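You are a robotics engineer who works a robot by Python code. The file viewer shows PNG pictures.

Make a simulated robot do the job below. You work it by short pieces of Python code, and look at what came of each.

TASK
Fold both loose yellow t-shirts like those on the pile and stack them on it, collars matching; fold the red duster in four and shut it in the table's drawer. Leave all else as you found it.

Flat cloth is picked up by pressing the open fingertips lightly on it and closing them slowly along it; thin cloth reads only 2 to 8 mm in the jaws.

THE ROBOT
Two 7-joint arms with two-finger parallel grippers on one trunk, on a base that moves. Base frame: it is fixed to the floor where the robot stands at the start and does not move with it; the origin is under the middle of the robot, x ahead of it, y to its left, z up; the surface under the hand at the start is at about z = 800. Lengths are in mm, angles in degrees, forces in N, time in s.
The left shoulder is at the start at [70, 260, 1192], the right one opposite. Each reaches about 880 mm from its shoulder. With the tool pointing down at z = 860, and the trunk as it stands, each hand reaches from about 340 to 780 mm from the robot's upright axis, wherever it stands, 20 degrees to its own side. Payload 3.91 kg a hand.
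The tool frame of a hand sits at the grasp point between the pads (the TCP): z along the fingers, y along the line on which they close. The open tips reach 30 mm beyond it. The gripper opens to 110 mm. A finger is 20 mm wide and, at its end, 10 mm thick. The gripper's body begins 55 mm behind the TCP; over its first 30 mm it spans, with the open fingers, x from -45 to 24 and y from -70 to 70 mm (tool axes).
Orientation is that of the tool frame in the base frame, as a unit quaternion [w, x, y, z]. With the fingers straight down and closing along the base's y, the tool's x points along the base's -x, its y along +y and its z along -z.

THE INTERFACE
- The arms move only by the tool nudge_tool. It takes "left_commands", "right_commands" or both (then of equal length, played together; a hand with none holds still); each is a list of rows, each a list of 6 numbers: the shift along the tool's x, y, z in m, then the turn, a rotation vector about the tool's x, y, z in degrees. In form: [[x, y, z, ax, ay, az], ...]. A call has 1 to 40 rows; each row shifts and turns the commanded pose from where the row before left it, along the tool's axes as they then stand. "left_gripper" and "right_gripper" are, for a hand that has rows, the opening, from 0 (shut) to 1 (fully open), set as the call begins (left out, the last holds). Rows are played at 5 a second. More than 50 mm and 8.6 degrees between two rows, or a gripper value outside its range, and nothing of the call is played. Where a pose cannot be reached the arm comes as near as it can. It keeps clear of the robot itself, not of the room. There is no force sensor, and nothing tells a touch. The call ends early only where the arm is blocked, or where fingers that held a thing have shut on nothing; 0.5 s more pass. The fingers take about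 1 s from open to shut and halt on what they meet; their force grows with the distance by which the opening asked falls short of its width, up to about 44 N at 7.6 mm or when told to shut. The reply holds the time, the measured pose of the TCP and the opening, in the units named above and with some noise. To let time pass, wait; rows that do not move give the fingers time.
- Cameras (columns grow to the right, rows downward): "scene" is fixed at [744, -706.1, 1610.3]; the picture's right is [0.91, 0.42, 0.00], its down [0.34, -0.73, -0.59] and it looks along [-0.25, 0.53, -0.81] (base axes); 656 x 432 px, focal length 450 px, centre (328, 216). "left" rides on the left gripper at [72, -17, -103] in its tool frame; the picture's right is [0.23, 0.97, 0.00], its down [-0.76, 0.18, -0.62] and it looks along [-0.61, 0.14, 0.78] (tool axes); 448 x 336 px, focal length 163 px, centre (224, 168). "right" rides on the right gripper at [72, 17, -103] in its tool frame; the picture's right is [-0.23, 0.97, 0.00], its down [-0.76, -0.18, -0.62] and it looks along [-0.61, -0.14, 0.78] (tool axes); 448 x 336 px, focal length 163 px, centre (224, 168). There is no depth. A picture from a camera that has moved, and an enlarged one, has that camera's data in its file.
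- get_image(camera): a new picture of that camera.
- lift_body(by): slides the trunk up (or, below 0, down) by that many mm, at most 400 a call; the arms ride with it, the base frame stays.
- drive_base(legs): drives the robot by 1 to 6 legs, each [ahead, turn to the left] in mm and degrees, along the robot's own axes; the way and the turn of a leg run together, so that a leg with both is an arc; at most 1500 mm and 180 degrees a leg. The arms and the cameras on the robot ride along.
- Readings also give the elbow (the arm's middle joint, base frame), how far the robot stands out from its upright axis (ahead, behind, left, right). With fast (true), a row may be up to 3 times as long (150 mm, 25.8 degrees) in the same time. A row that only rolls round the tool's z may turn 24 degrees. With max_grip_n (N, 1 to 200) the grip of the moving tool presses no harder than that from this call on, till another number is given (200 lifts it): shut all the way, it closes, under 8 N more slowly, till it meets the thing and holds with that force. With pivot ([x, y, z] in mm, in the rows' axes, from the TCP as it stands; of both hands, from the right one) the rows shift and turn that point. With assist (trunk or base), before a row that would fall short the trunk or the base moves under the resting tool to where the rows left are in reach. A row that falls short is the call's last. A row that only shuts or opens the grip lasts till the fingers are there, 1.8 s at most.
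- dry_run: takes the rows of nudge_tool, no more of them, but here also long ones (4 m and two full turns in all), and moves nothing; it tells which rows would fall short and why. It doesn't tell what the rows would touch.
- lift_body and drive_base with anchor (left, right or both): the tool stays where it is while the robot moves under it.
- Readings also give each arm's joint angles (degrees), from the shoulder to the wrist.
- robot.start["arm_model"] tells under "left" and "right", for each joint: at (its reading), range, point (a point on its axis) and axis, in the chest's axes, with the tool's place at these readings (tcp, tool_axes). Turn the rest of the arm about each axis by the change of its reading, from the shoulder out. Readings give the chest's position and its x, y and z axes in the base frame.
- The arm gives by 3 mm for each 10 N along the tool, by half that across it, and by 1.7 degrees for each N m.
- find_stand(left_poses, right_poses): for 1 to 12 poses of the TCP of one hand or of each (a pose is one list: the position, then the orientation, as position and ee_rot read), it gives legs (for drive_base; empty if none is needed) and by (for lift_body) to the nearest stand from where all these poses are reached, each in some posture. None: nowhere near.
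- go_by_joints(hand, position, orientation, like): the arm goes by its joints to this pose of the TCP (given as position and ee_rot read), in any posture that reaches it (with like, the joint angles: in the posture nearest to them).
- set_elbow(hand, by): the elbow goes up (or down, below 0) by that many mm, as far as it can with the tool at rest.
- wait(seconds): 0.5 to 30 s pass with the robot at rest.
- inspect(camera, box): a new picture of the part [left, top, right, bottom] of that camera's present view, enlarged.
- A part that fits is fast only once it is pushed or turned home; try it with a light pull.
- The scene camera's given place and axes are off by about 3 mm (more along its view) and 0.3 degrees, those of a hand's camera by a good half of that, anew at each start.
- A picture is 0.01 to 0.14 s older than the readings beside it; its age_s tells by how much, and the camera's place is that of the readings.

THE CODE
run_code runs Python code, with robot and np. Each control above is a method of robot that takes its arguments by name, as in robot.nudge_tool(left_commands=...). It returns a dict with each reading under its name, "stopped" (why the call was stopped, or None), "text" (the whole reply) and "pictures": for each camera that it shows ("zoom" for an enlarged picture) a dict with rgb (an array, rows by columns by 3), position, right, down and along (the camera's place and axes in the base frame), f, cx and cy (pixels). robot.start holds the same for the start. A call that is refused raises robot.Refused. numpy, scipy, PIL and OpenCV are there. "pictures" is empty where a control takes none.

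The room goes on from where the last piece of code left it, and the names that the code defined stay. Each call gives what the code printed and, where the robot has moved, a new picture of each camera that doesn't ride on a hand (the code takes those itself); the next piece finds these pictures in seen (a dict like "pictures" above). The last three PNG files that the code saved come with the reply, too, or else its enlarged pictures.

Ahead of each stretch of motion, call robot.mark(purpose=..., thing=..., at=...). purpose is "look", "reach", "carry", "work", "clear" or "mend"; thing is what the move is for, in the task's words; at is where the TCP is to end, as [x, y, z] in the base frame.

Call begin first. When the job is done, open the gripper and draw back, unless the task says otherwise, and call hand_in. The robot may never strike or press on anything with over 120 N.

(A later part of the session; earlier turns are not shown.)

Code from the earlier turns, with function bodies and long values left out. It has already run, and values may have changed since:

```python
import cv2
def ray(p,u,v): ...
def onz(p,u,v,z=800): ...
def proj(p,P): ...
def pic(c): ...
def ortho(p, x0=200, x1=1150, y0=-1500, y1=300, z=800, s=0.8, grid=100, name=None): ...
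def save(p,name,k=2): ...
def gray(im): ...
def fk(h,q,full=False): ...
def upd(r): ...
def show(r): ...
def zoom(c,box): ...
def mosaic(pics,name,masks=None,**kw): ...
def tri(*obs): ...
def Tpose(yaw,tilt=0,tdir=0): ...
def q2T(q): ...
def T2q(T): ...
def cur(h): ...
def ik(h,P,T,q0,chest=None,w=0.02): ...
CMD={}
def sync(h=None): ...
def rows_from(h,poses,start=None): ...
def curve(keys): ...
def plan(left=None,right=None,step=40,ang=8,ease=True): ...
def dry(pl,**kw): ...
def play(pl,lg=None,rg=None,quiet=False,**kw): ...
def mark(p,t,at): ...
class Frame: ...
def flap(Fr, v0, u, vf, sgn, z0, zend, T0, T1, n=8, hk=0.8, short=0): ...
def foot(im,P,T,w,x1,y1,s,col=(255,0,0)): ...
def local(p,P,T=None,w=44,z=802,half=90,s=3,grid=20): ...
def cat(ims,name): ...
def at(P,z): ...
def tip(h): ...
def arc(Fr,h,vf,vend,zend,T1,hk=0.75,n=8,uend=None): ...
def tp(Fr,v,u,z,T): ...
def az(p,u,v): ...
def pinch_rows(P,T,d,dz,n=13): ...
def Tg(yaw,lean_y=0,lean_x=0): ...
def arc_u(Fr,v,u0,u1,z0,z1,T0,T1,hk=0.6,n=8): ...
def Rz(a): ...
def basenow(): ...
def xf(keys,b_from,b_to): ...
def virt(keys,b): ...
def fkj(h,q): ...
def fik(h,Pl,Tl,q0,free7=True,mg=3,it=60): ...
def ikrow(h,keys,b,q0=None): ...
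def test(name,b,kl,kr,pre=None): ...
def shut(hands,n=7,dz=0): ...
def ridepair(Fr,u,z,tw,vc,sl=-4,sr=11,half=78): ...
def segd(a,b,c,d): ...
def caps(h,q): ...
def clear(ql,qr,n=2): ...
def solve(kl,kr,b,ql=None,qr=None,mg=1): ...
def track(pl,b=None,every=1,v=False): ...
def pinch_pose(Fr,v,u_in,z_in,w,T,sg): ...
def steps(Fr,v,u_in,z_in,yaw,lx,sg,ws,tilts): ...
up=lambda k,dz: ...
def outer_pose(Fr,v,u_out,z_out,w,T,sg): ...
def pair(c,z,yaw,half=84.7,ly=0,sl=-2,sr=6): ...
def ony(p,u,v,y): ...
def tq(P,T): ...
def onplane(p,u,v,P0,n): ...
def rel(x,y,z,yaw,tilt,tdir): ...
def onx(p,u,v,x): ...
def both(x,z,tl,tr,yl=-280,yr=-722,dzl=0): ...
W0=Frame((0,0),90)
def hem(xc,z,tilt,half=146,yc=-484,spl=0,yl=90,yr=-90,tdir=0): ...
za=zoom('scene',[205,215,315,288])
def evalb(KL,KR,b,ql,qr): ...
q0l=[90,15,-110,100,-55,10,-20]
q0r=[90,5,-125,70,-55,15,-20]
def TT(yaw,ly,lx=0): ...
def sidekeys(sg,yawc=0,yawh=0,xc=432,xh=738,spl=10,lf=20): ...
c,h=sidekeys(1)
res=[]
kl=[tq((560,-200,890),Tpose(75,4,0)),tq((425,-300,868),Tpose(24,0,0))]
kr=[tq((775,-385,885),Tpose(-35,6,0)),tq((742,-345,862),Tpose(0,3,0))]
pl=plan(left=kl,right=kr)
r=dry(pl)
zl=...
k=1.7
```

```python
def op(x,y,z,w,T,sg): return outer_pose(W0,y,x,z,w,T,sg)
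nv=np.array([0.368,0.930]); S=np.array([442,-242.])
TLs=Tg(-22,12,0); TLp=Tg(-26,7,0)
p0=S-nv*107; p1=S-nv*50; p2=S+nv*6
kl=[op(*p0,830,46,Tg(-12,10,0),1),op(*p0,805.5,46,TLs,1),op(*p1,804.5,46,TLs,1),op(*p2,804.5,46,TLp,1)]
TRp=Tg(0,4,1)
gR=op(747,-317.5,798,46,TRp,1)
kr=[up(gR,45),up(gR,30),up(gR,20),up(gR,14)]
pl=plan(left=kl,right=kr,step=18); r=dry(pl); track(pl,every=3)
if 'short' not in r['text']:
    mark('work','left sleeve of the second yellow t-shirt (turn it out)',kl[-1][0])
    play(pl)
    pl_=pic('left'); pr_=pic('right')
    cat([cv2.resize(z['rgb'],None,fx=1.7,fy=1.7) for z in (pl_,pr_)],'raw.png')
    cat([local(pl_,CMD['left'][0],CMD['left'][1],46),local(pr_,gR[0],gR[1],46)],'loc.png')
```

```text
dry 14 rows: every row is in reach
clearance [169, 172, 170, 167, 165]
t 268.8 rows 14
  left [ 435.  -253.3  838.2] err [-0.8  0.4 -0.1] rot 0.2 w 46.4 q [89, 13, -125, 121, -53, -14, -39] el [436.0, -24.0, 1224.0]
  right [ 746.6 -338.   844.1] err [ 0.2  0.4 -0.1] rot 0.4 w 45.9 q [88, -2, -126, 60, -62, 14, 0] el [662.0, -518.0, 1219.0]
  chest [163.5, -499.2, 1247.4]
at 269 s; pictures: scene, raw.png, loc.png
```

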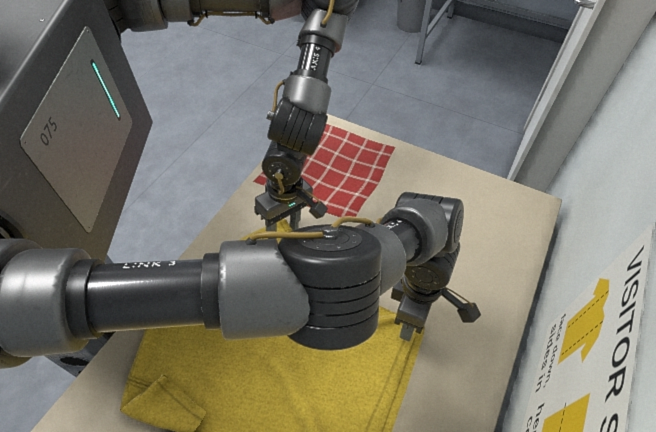

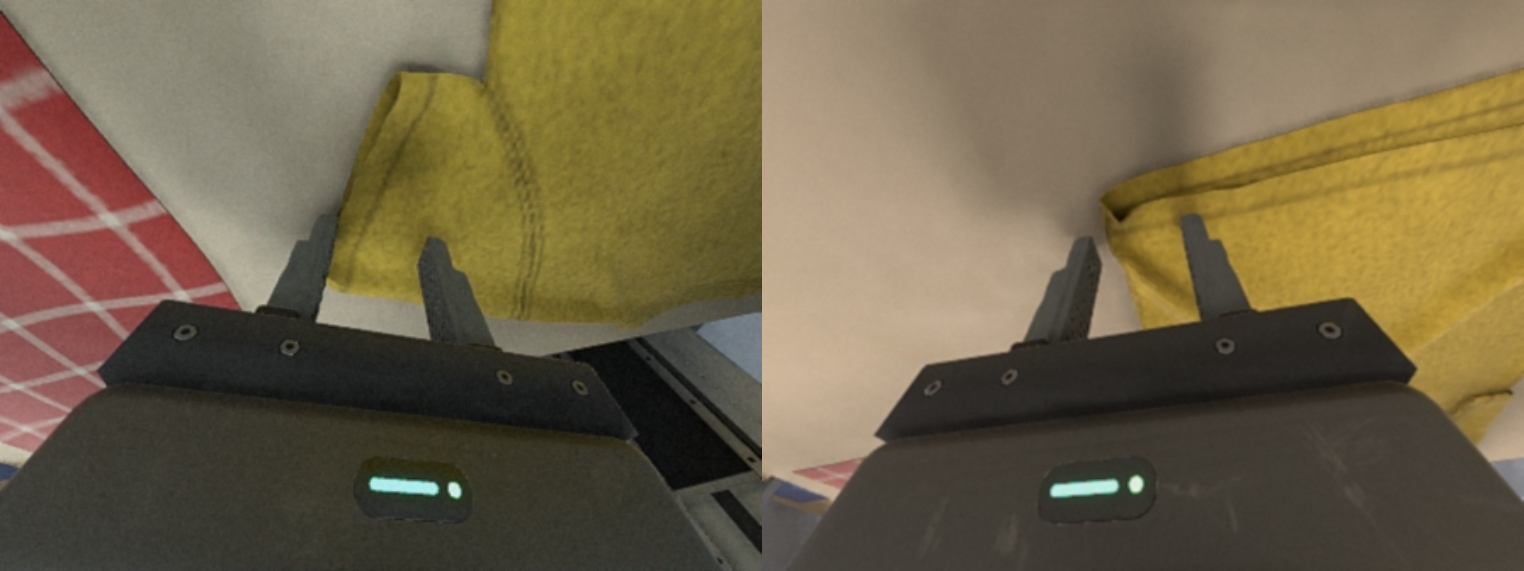

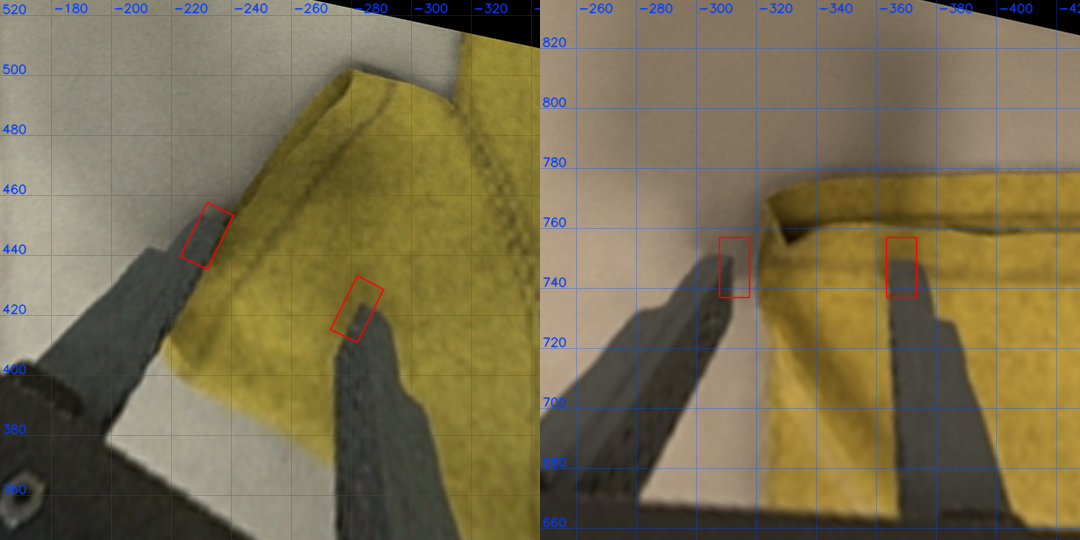

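```python
TLp=Tg(-29,4,0); p3=S+nv*12
gL=op(*p3,798,46,TLp,1)
mark('reach','left side of the second yellow t-shirt',gL[0])
pl=plan(left=[up(gL,5),gL],right=[up(gR,7),gR],step=10); play(pl,quiet=True)
mark('work','left side of the second yellow t-shirt',gL[0])
shut(['left','right'],7)
pl_=pic('left'); pr_=pic('right'); ps=pic('scene')
cat([cv2.resize(z['rgb'],None,fx=1.7,fy=1.7) for z in (pl_,pr_)],'raw.png')
mosaic([ps,pl_,pr_],'m.png',x0=230,x1=830,y0=-750,y1=-180,z=802,s=0.9,grid=50)
```

```text
t 273.6 rows 1
  left [ 435.3 -249.2  832. ] err [-1.  -0.1  1.8] rot 0.3 w 4.9 q [89, 11, -126, 121, -54, -16, -40] el [441.0, -33.0, 1221.0]
  right [ 746.  -337.9  832.1] err [-0.4  0.5  1.9] rot 0.2 w 5.1 q [87, -3, -126, 57, -61, 15, -1] el [658.0, -513.0, 1209.0]
  chest [162.7, -499.3, 1247.4]
at 274 s; pictures: scene, raw.png, m.png
```

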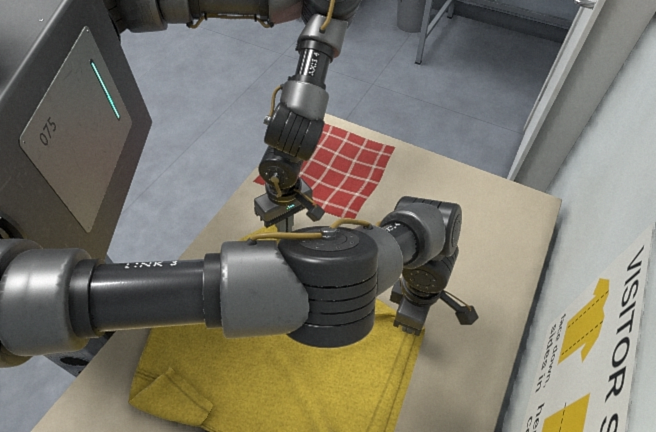

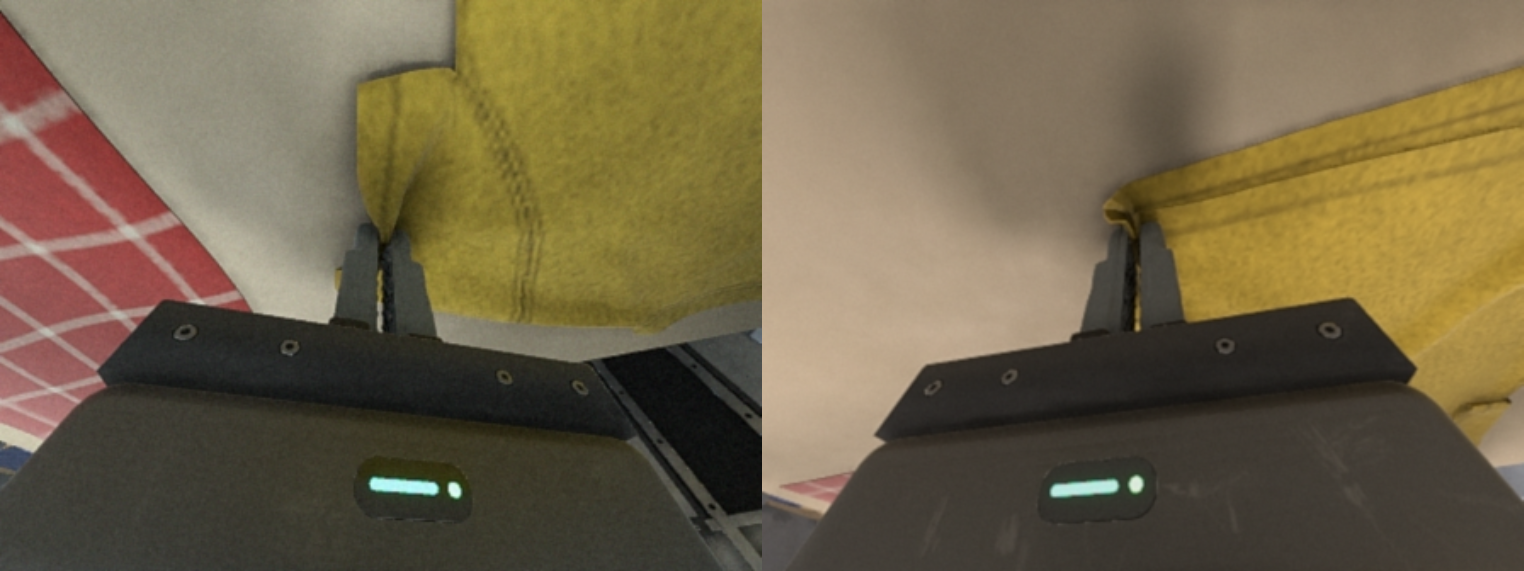

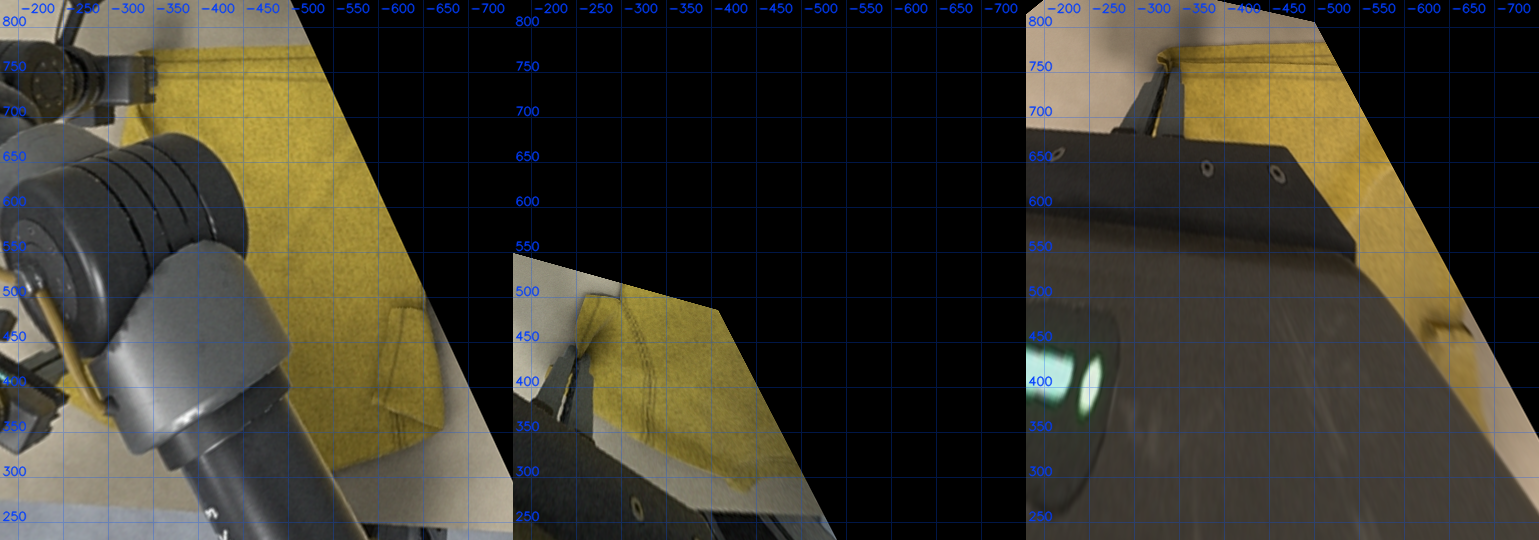

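```python
print(tip('left'),tip('right'))
b=basenow()
for lf in (-10,0,10,20):
    print(lf); ikrow('left',[tq((438,-501,816),Tg(22,lf,0)),tq((445,-550,813),Tg(22,lf+8,0))],b)
kl=arc(W0,'left',0,-501,817,Tg(22,8,0),hk=0.8,uend=438)
kr=arc(W0,'right',0,-408,813,Tg(0,-20,3),hk=0.85,uend=747)
pl=plan(left=kl,right=kr,step=24); r=dry(pl); track(pl,every=2)
```

```text
[ 435.29254109 -250.90725108  800.30196363] [ 746.97199938 -340.44397316  800.30161303]
-10
    left [ 440. -506.  846.] rel [ 250. -120. -402.] [72, -20, -104, 99, -81, -12, 27] 46.7 el [ 398.  103. -109.]
    left [ 445. -551.  843.] rel [ 236. -164. -404.] [65, -20, -99, 96, -81, -21, 22] 47.7 el [ 382.  102. -147.]
0
    left [ 438. -501.  846.] rel [ 250. -115. -401.] [71, -20, -104, 102, -81, -18, 29] 18.2 el [ 396.  103. -114.]
    left [ 443. -546.  843.] rel [ 237. -158. -405.] [64, -20, -99, 99, -81, -27, 23] 18.6 el [ 378.  102. -155.]
10
    left [ 436. -496.  846.] rel [ 250. -110. -402.] [78, -20, -111, 108, -67, -21, 33] 0.3 el [406. 104. -80.]
    left [ 442. -541.  842.] rel [ 237. -153. -406.] [72, -20, -109, 105, -64, -28, 27] 0.4 el [ 396.  103. -114.]
20
    left [ 434. -491.  844.] rel [ 251. -105. -403.] [77, -13, -114, 115, -56, -30, 28] 0.1 el [421. 145. -88.]
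    left [ 440. -537.  839.] rel [ 237. -148. -408.] [73, -13, -114, 111, -48, -35, 19] 0.1 el [ 411.  142. -118.]
dry 16 rows: every row is in reach
clearance [172, 175, 170, 166, 164, 165, 160, 160]
at 274 s; pictures: scene
```

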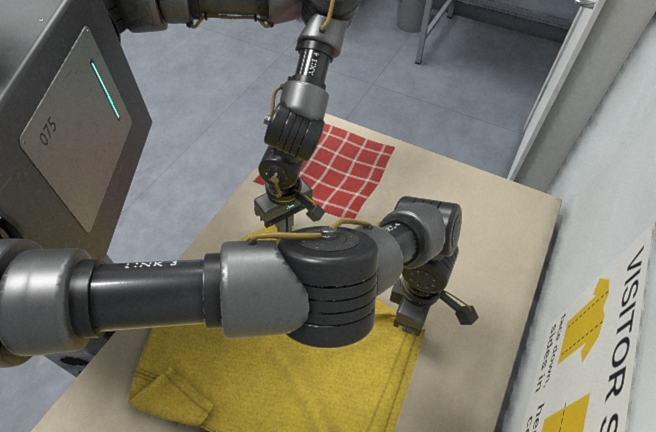

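```python
kl=arc(W0,'left',0,-501,817,Tg(22,10,0),hk=0.8,uend=438)
pl=plan(left=kl,right=kr,step=24)
mark('work','second yellow t-shirt (fold the left side in)',kl[-1][0])
play(pl,lg=0,rg=0,max_grip_n=18)
pl_=pic('left'); pr_=pic('right'); ps=pic('scene')
cat([cv2.resize(z['rgb'],None,fx=1.7,fy=1.7) for z in (pl_,pr_)],'raw.png')
mosaic([ps,pl_,pr_],'m.png',x0=230,x1=830,y0=-750,y1=-180,z=804,s=0.9,grid=50)
```

```text
t 277.3 rows 16
  left [ 435.2 -495.4  847. ] err [-0.8  0.8  0.5] rot 0.1 w 3.8 q [81, -21, -114, 110, -65, -21, 35] el [493.0, -241.0, 1180.0]
  right [ 745.5 -417.7  841.4] err [-0.   0.6  0.2] rot 0.1 w 4.3 q [86, 29, -118, 93, -40, -6, -5] el [712.0, -710.0, 1210.0]
  chest [163.5, -499.1, 1247.8]
at 277 s; pictures: scene, raw.png, m.png
```

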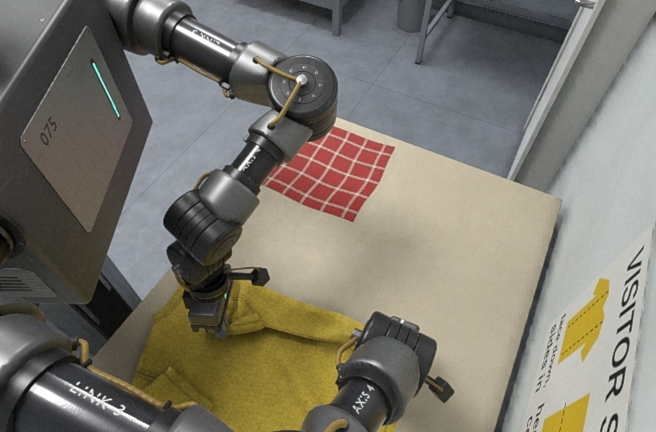

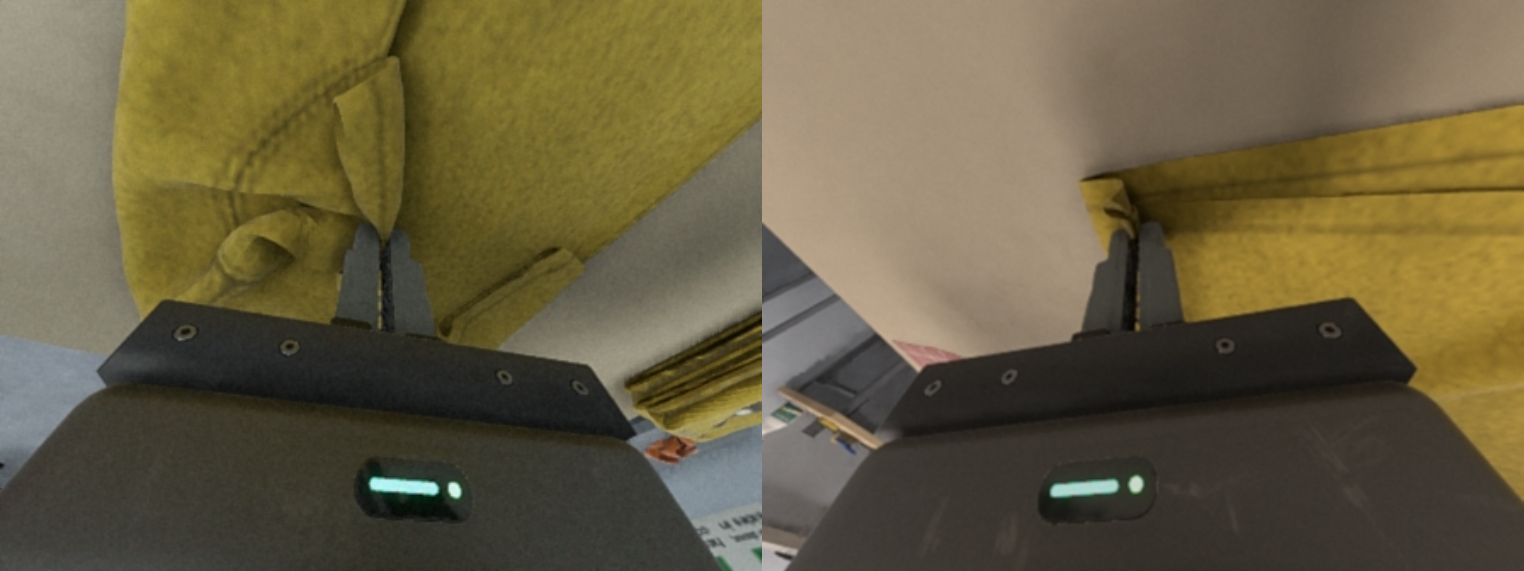

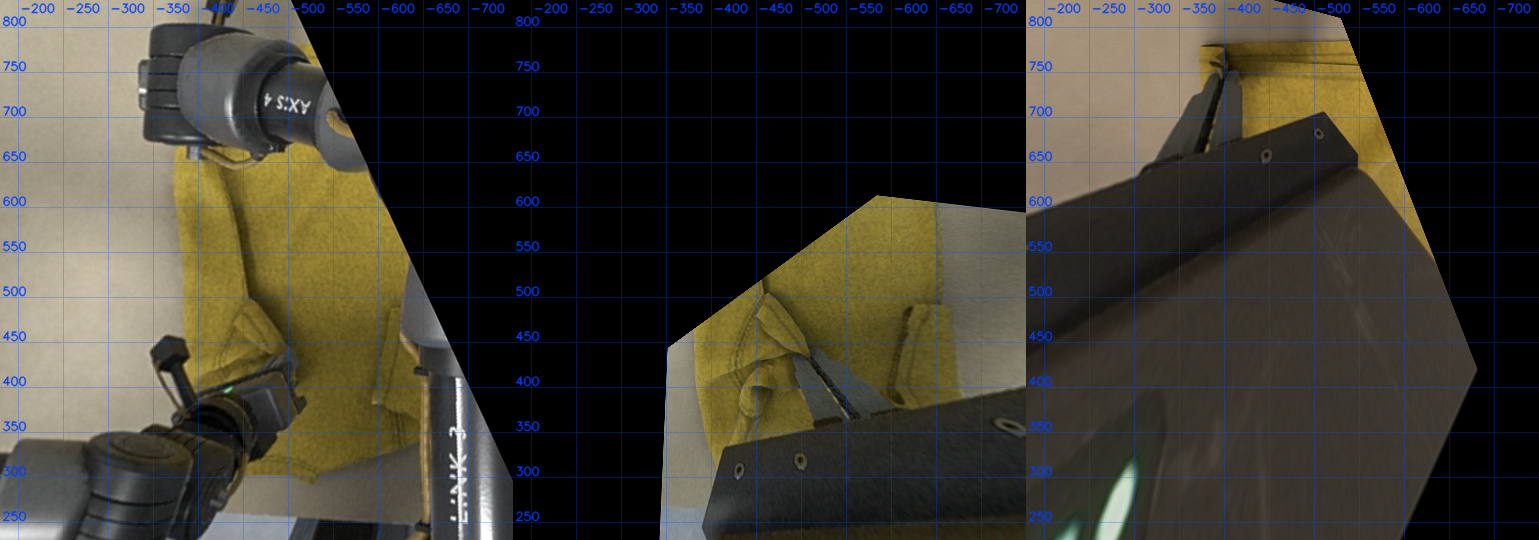

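```python
zl=zoom('left',[50,20,290,200]); save(zl,'zl.png',2.2)
zs=zoom('scene',[125,255,325,400]); save(zs,'zs.png',1.6)
```

```text
at 277 s; pictures: zl.png, zs.png
```

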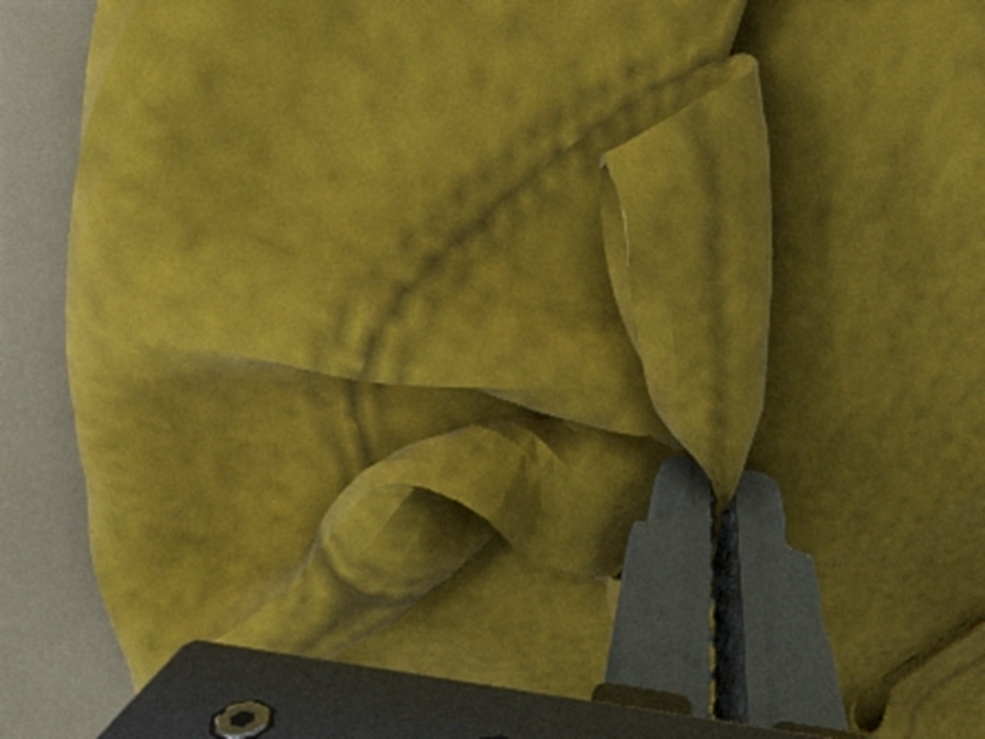

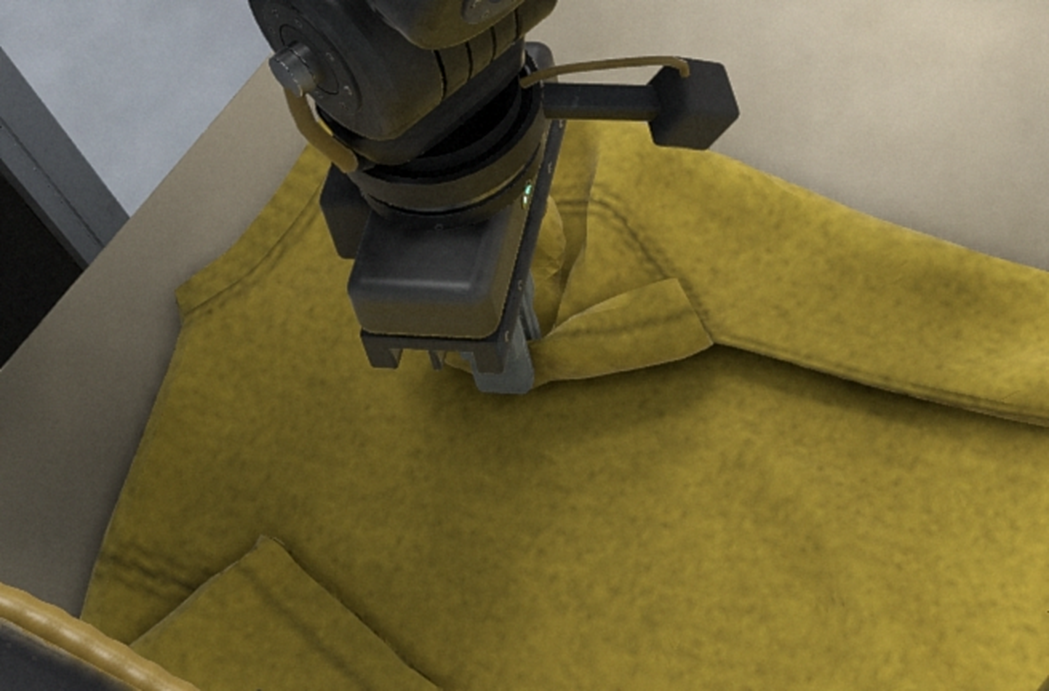

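```python
mark('work','second yellow t-shirt (smooth the left side)',[445,-560,850])
play({h:[CMD[h]] for h in CMD},lg=30,rg=30,max_grip_n=200,quiet=True)
kl=[tq((438,-512,813.5),Tg(20,12,0)),tq((441,-545,813),Tg(18,16,0)),tq((445,-580,814),Tg(18,24,0)),tq((448,-590,835),Tg(18,28,0)),tq((440,-560,880),Tg(10,24,0))]
kr=[tq((748,-422,811),Tg(0,-12,3)),tq((749,-446,810.5),Tg(0,-4,3)),tq((750,-470,811),Tg(0,0,3)),tq((750,-485,835),Tg(0,0,3)),tq((750,-500,885),Tg(0,0,3))]
pl=plan(left=kl,right=kr,step=20); r=dry(pl); track(pl,every=3)
if 'short' not in r['text']:
    play(pl)
    pl_=pic('left'); pr_=pic('right'); ps=pic('scene')
    cat([cv2.resize(z['rgb'],None,fx=1.7,fy=1.7) for z in (pl_,pr_)],'raw.png')
    mosaic([ps,pl_,pr_],'m.png',x0=230,x1=830,y0=-750,y1=-180,z=804,s=0.9,grid=50)
```

```text
dry 10 rows: every row is in reach
clearance [172, 160, 173, 175]
t 281.0 rows 10
  left [ 437.4 -548.2  908.3] err [-0.5 -0.2  0.9] rot 0.3 w 29.7 q [78, -17, -101, 114, -65, -24, 20] el [491.0, -219.0, 1168.0]
  right [ 748.7 -499.4  915. ] err [0.3 0.6 0. ] rot 0.2 w 30.2 q [100, 28, -122, 100, -62, 1, 5] el [711.0, -705.0, 1291.0]
  chest [163.6, -499.6, 1247.9]
at 281 s; pictures: scene, raw.png, m.png
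```

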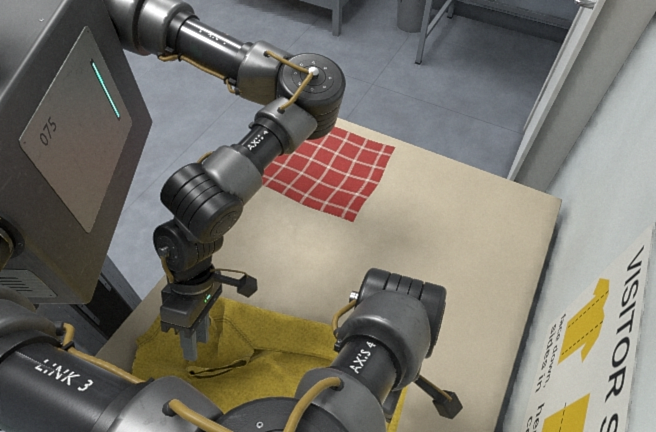

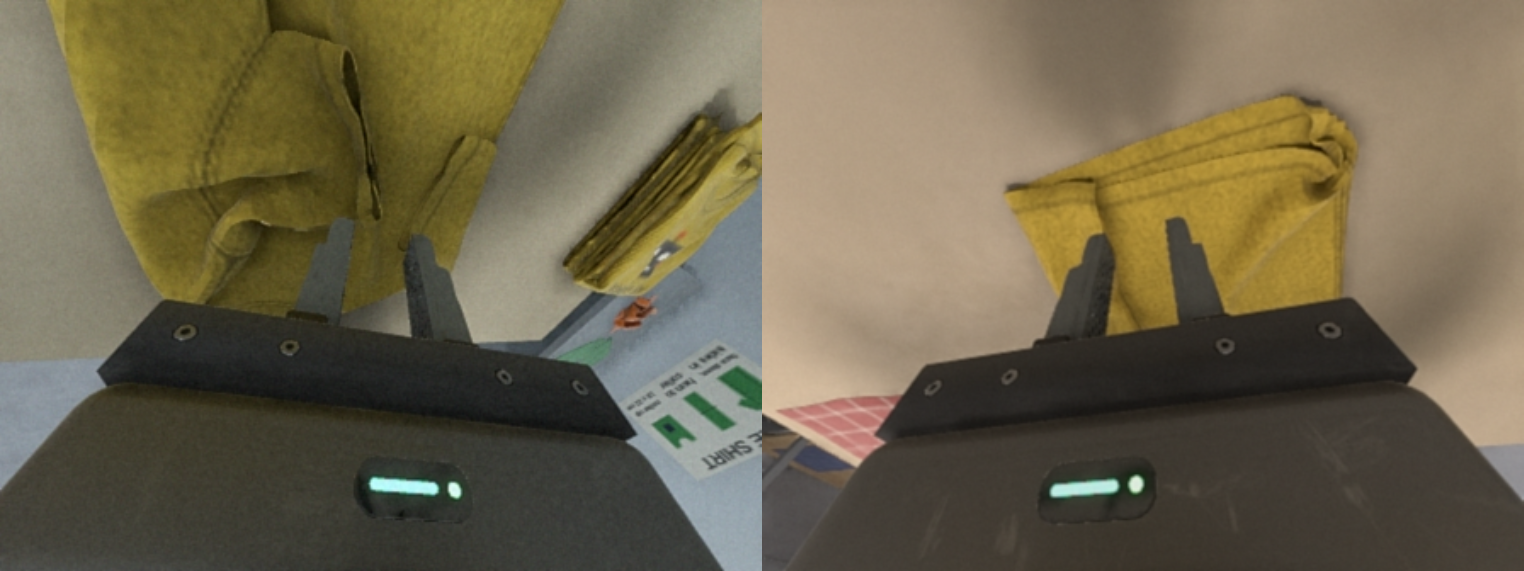

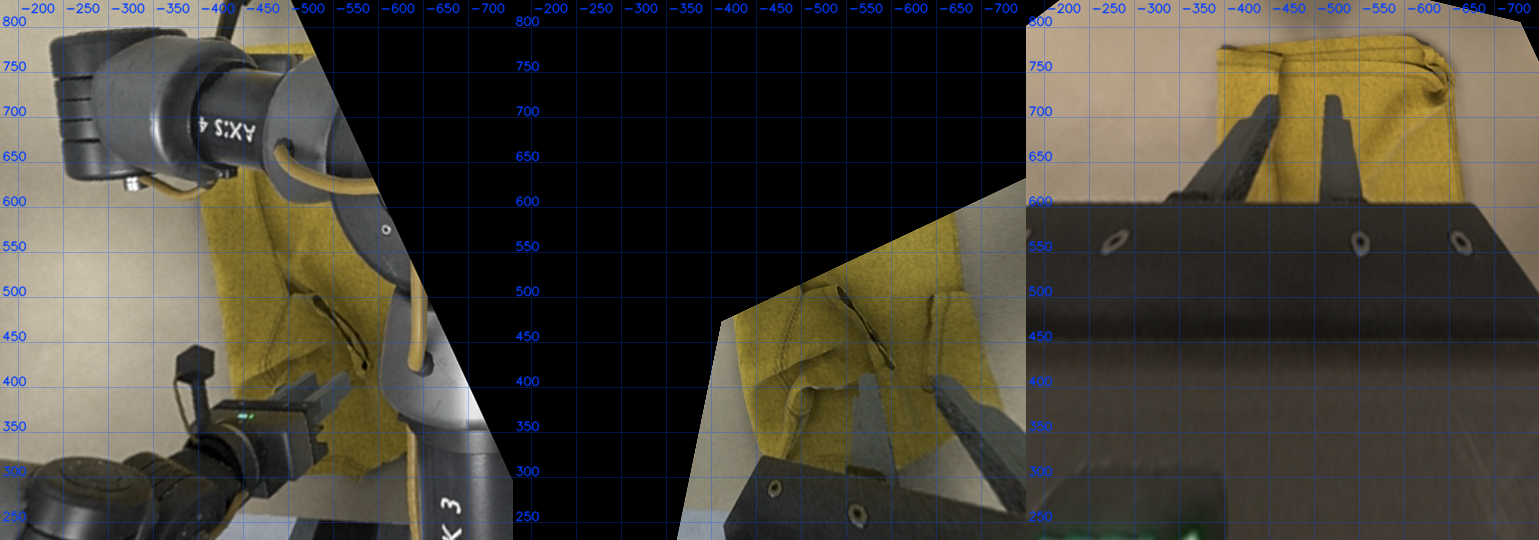

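```python
zl=zoom('left',[60,60,240,195]); save(zl,'zl.png',2.2)
zr=zoom('right',[270,40,380,140]); save(zr,'zr.png',2)
ortho(pl_,x0=260,x1=620,y0=-760,y1=-380,z=805,s=2.5,grid=50,name='o1.png')
```

```text
at 281 s; pictures: zl.png, zr.png, o1.png
```

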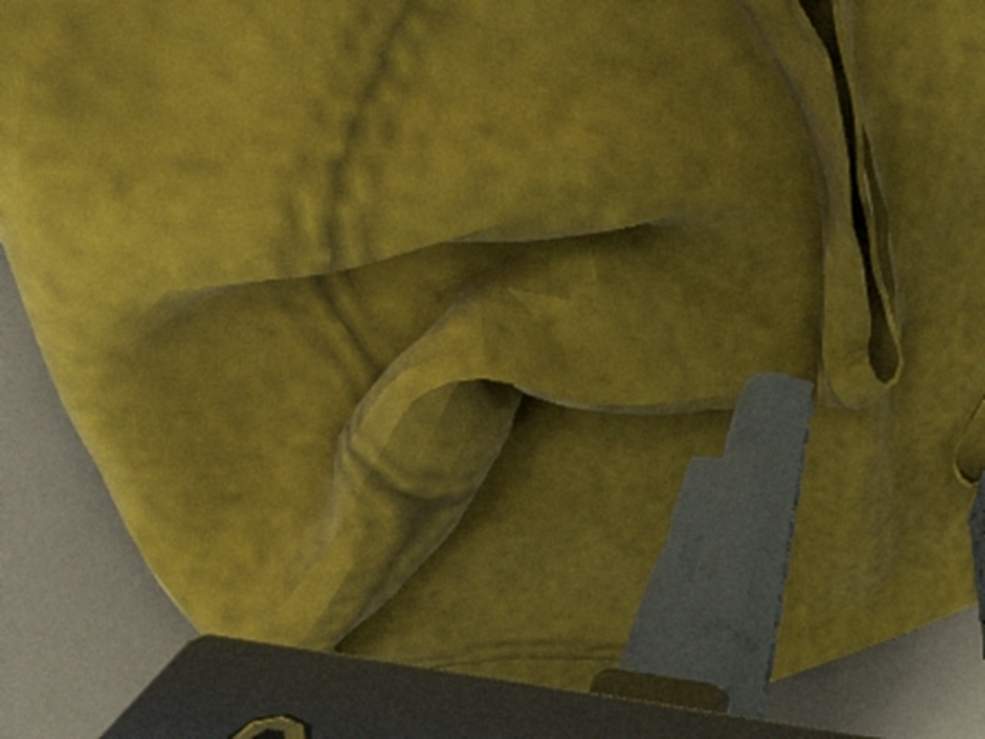

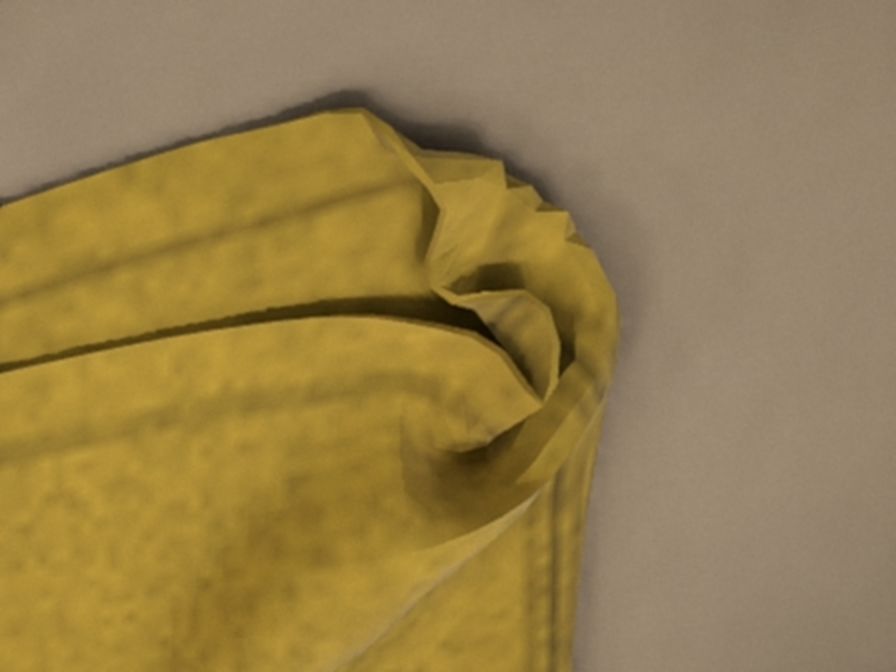

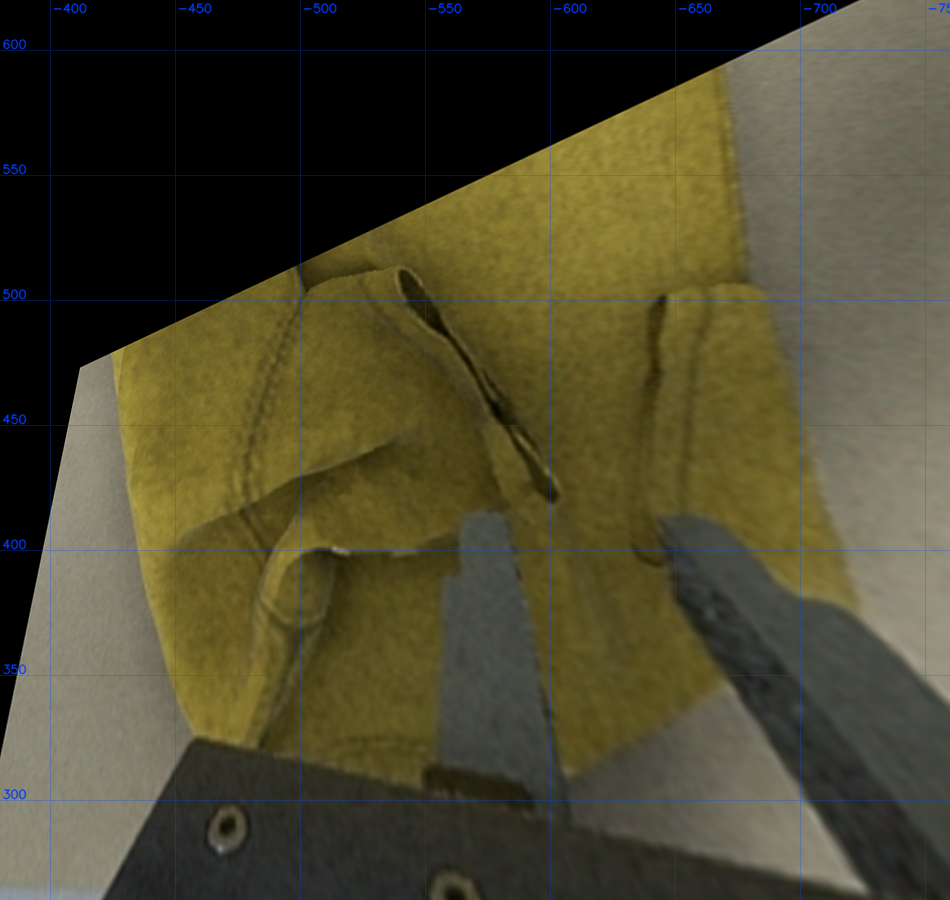

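```python
pA=pl_; zA=zl; pB=pr_; zB=zr
kl=[tq((425,-500,872),Tg(-20,14,0)),tq((412,-460,852),Tg(-45,8,0))]
kr=[tq((760,-545,868),Tg(2,3,2)),tq((770,-578,845),Tg(4,6,2))]
pl=plan(left=kl,right=kr,step=30); r=dry(pl); track(pl,every=3)
if 'short' not in r['text']:
    mark('reach','second yellow t-shirt (smooth shoulder and hem corner)',kl[-1][0])
    play(pl,lg=14,rg=14)
    pl_=pic('left'); pr_=pic('right'); ps=pic('scene')
    zl=zoom('left',[160,50,360,200]); zr=zoom('right',[190,50,350,170])
    cat([cv2.resize(z['rgb'],None,fx=1.7,fy=1.7) for z in (zl,zr)],'raw.png')
    cat([local(pl_,CMD['left'][0]+[-30,-25,0],CMD['left'][1],14,z=810),local(pr_,CMD['right'][0]+[0,-30,0],None,14,z=805)],'loc.png')
```

```text
dry 9 rows: every row is in reach
clearance [179, 180, 195]
t 283.4 rows 9
  left [ 414.1 -456.4  882.6] err [-0.9  0.6  0.9] rot 0.4 w 13.8 q [85, -16, -108, 115, -70, -8, -30] el [497.0, -211.0, 1205.0]
  right [ 768.6 -573.9  875.4] err [-0.1  1.   0.6] rot 0.2 w 14.3 q [96, 33, -125, 96, -64, -1, -8] el [712.0, -740.0, 1264.0]
  chest [163.2, -499.3, 1246.8]
at 283 s; pictures: scene, raw.png, loc.png
```

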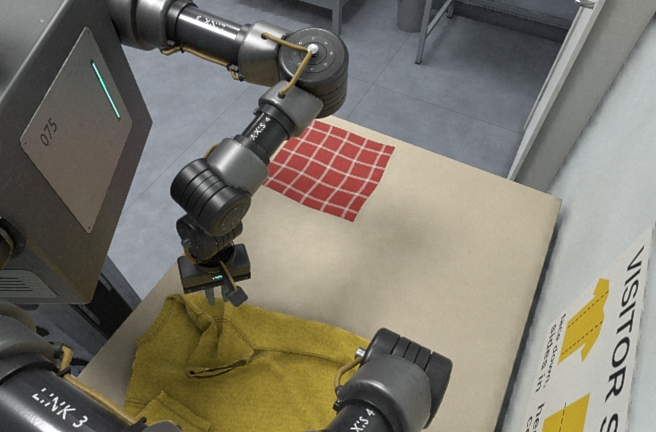

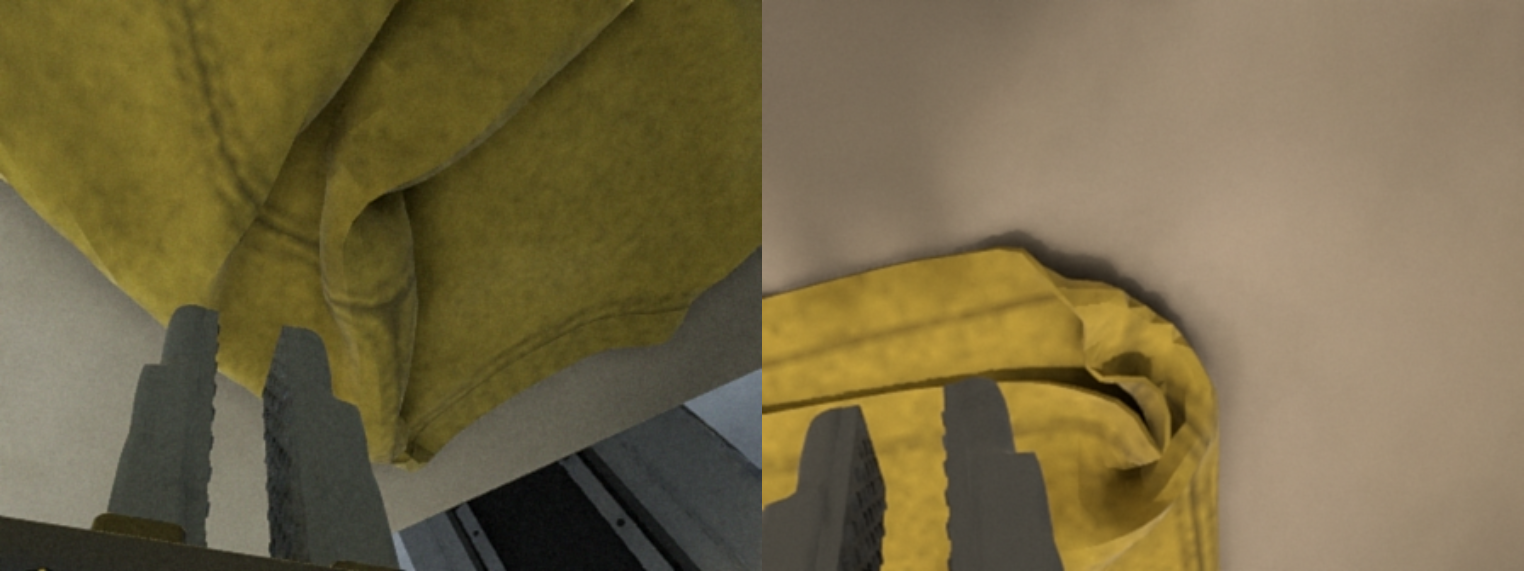

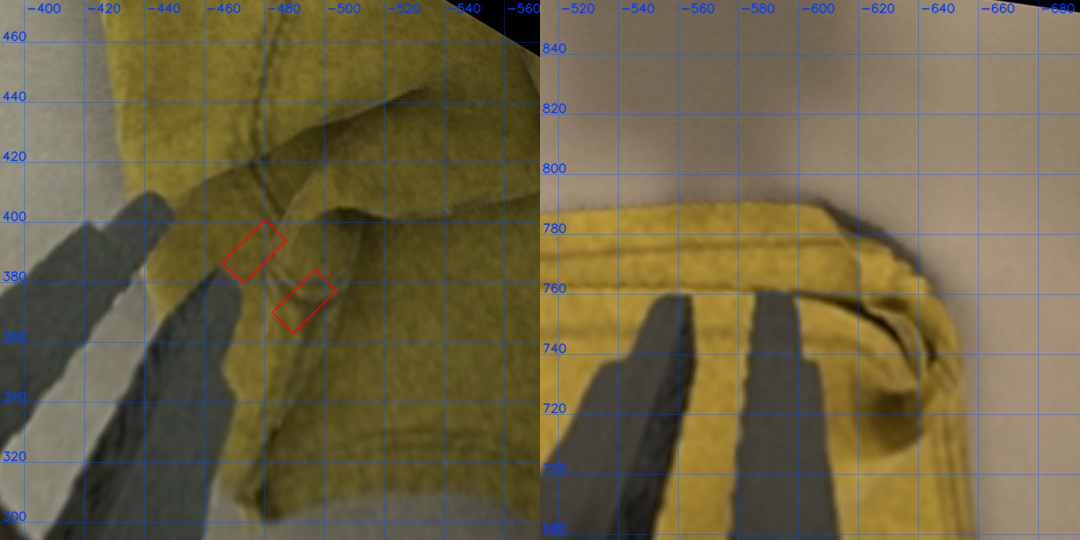

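```python
zs=zoom('scene',[140,280,270,390]); save(zs,'zs.png',1.8)
k=1.7
print('roll seam',tri((zA,420/2.2,497/2.2),(zl,370/k,305/k)))
print('roll top',tri((zA,480/2.2,380/2.2),(zl,385/k,195/k)))
print('pleat seam',tri((zA,325/2.2,275/2.2),(zl,262/k,210/k)))
print('hood kink',tri((zB,432/2,283/2),(zr,(1087-762)/k,358/k)))
print('hood base',tri((zB,365/2,110/2),(zr,(1025-762)/k,250/k)))
print('hood corner',tri((zB,543/2,402/2),(zr,(1162-762)/k,455/k)))
ortho(ps,x0=260,x1=820,y0=-760,y1=-340,z=805,s=1.8,grid=50,name='o1.png');
```

```text
roll seam (array([ 436.2, -488.1,  904.1]), array([0.1, 0.1]))
roll top (array([ 412.9, -504.7,  828.5]), array([1.8, 1.8]))
pleat seam (array([ 427.9, -478.3,  829.9]), array([0.7, 0.7]))
hood kink (array([ 761. , -621.2,  807. ]), array([0.5, 0.5]))
hood base (array([ 789.5, -607.9,  808.3]), array([0.1, 0.1]))
hood corner (array([ 742. , -633. ,  825.4]), array([0.1, 0.1]))
at 283 s; pictures: zs.png, o1.png
```

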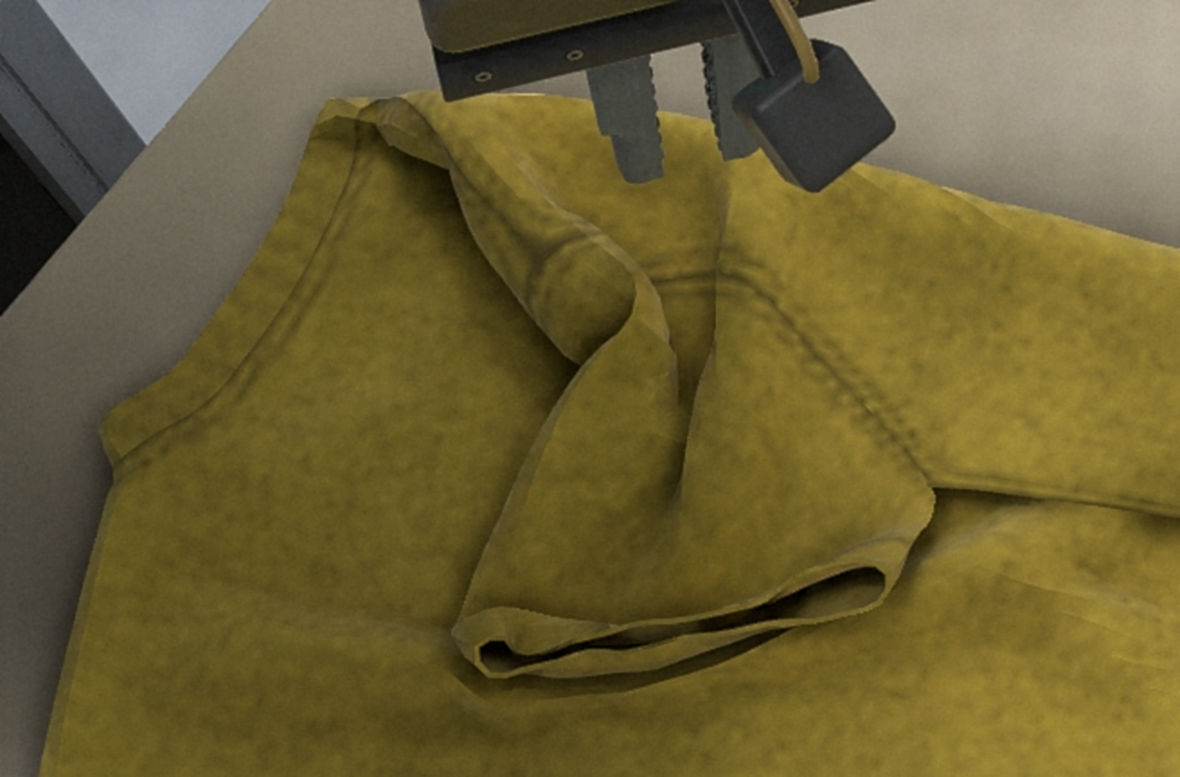

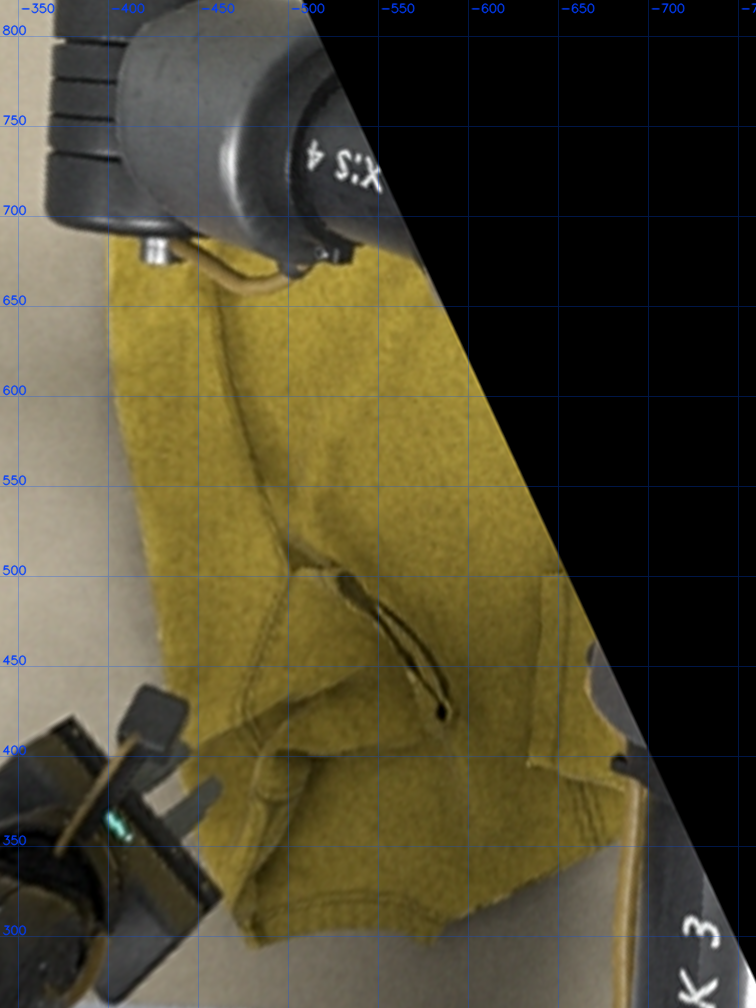

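```python
gL=tq((380,-492,812.5),Tg(-15,-5,0))
def spread(w): 
    ln=np.degrees(np.arcsin(3.8/(w+10))); return op(771,-572,799.5,w,Tg(0,ln,0),1)
gR=spread(14)
pl=plan(left=[up(gL,25),gL],right=[up(gR,18),gR],step=20); r=dry(pl)
if 'short' not in r['text']:
    mark('reach','second yellow t-shirt (smooth shoulder and hem corner)',gL[0])
    play(pl,lg=44,rg=14,quiet=True)
    mark('work','second yellow t-shirt (smooth the hem corner)',spread(95)[0])
    play({'right':[spread(w) for w in (40,64,85,95)]},rg=95,max_grip_n=200)
    mark('work','second yellow t-shirt (smooth the shoulder)',gL[0])
    shut(['left'],7)
    pl_=pic('left'); pr_=pic('right'); ps=pic('scene')
    cat([cv2.resize(z['rgb'],None,fx=1.7,fy=1.7) for z in (pl_,pr_)],'raw.png')
    zs=zoom('scene',[140,280,270,390]); save(zs,'zs.png',1.5)
```

```text
dry 7 rows: left hand would fall short: row 3, 4, 5 (row 3: joint 2, 5 at its end (1 is at the shoulder); short by 5.0 mm and 2.0 degrees; the last pose is in reach with the trunk moved by 100.0 mm; with assist the robot looks for a place from which the rows are in reach)
at 283 s; pictures: scene
```

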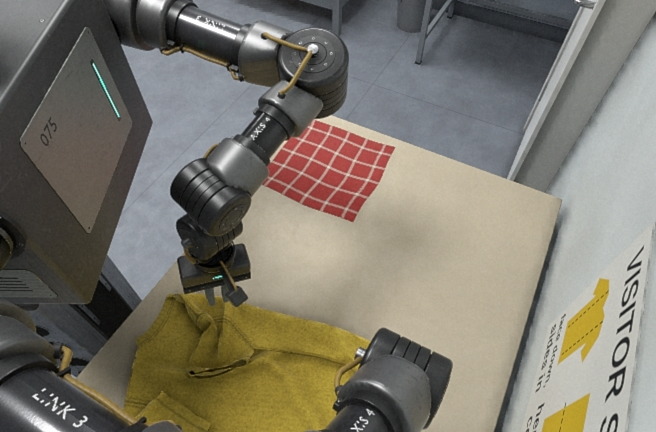

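```python
b=basenow()
for ly,lx in ((0,-8),(0,-14),(3,-10),(3,-18)):
    print(ly,lx); ikrow('left',[tq((380,-492,812.5),Tg(-15,ly,lx)),tq((342,-484,816),Tg(5,ly+3,lx-8))],b)
```

```text
0 -8
    left [ 384. -493.  842.] rel [ 204.  -85. -405.] [70, -20, -106, 107, -81, -12, -1] 20.6 el [ 393.  103. -121.]
    left [ 350. -482.  845.] rel [ 178.  -61. -402.] [68, -18, -105, 110, -80, -7, 20] 0.4 el [ 393.  113. -135.]
0 -14
    left [ 387. -494.  842.] rel [ 206.  -87. -405.] [70, -20, -105, 102, -81, -5, -5] 22.2 el [ 393.  103. -121.]
    left [ 353. -481.  844.] rel [ 180.  -62. -403.] [67, -16, -104, 105, -80, -1, 14] 0.4 el [ 394.  122. -142.]
3 -10
    left [ 385. -492.  842.] rel [ 206.  -85. -405.] [70, -20, -105, 105, -81, -9, -2] 11.1 el [ 393.  103. -123.]
    left [ 351. -480.  844.] rel [ 179.  -60. -402.] [66, -14, -103, 110, -80, -8, 17] 0.5 el [ 395.  133. -149.]
3 -18
    left [ 389. -493.  841.] rel [ 209.  -87. -406.] [70, -20, -105, 99, -81, -1, -8] 14.8 el [ 392.  103. -124.]
    left [ 355. -480.  843.] rel [ 183.  -61. -404.] [65, -13, -101, 104, -80, 0, 10] 0.0 el [ 395.  142. -156.]
at 283 s; pictures: none, as the robot has not moved
```

```python
gL=tq((380,-491,814),Tg(-15,8,-8))
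pl=plan(left=[up(gL,25),gL],right=[up(gR,18),gR],step=20); r=dry(pl)
if 'short' not in r['text']:
    mark('reach','second yellow t-shirt (smooth shoulder and hem corner)',gL[0])
    play(pl,lg=44,rg=14,quiet=True)
    mark('work','second yellow t-shirt (smooth the hem corner)',spread(95)[0])
    play({'right':[spread(w) for w in (40,64,85,95)]},rg=95,max_grip_n=200)
    mark('work','second yellow t-shirt (smooth the shoulder)',gL[0])
    shut(['left'],7)
    pl_=pic('left'); pr_=pic('right'); ps=pic('scene')
    cat([cv2.resize(z['rgb'],None,fx=1.7,fy=1.7) for z in (pl_,pr_)],'raw.png')
    zs=zoom('scene',[140,280,270,390]); save(zs,'zs.png',1.5)
```

```text
dry 7 rows: every row is in reach
t 286.4 rows 4
  right [ 770.9 -616.1  833.6] err [-0.1  2.3  2. ] rot 0.6 w 94.5 q [89, 42, -122, 94, -59, -3, -14] el [703.0, -794.0, 1227.0]
  chest [162.9, -499.4, 1246.9]
t 289.4 rows 1
  left [ 383.7 -487.1  843.6] err [-1.4  0.9  0.2] rot 0.3 w 2.4 q [77, -20, -112, 110, -70, -10, 0] el [489.0, -241.0, 1159.0]
  chest [162.8, -499.1, 1246.9]
at 289 s; pictures: scene, raw.png, zs.png
```

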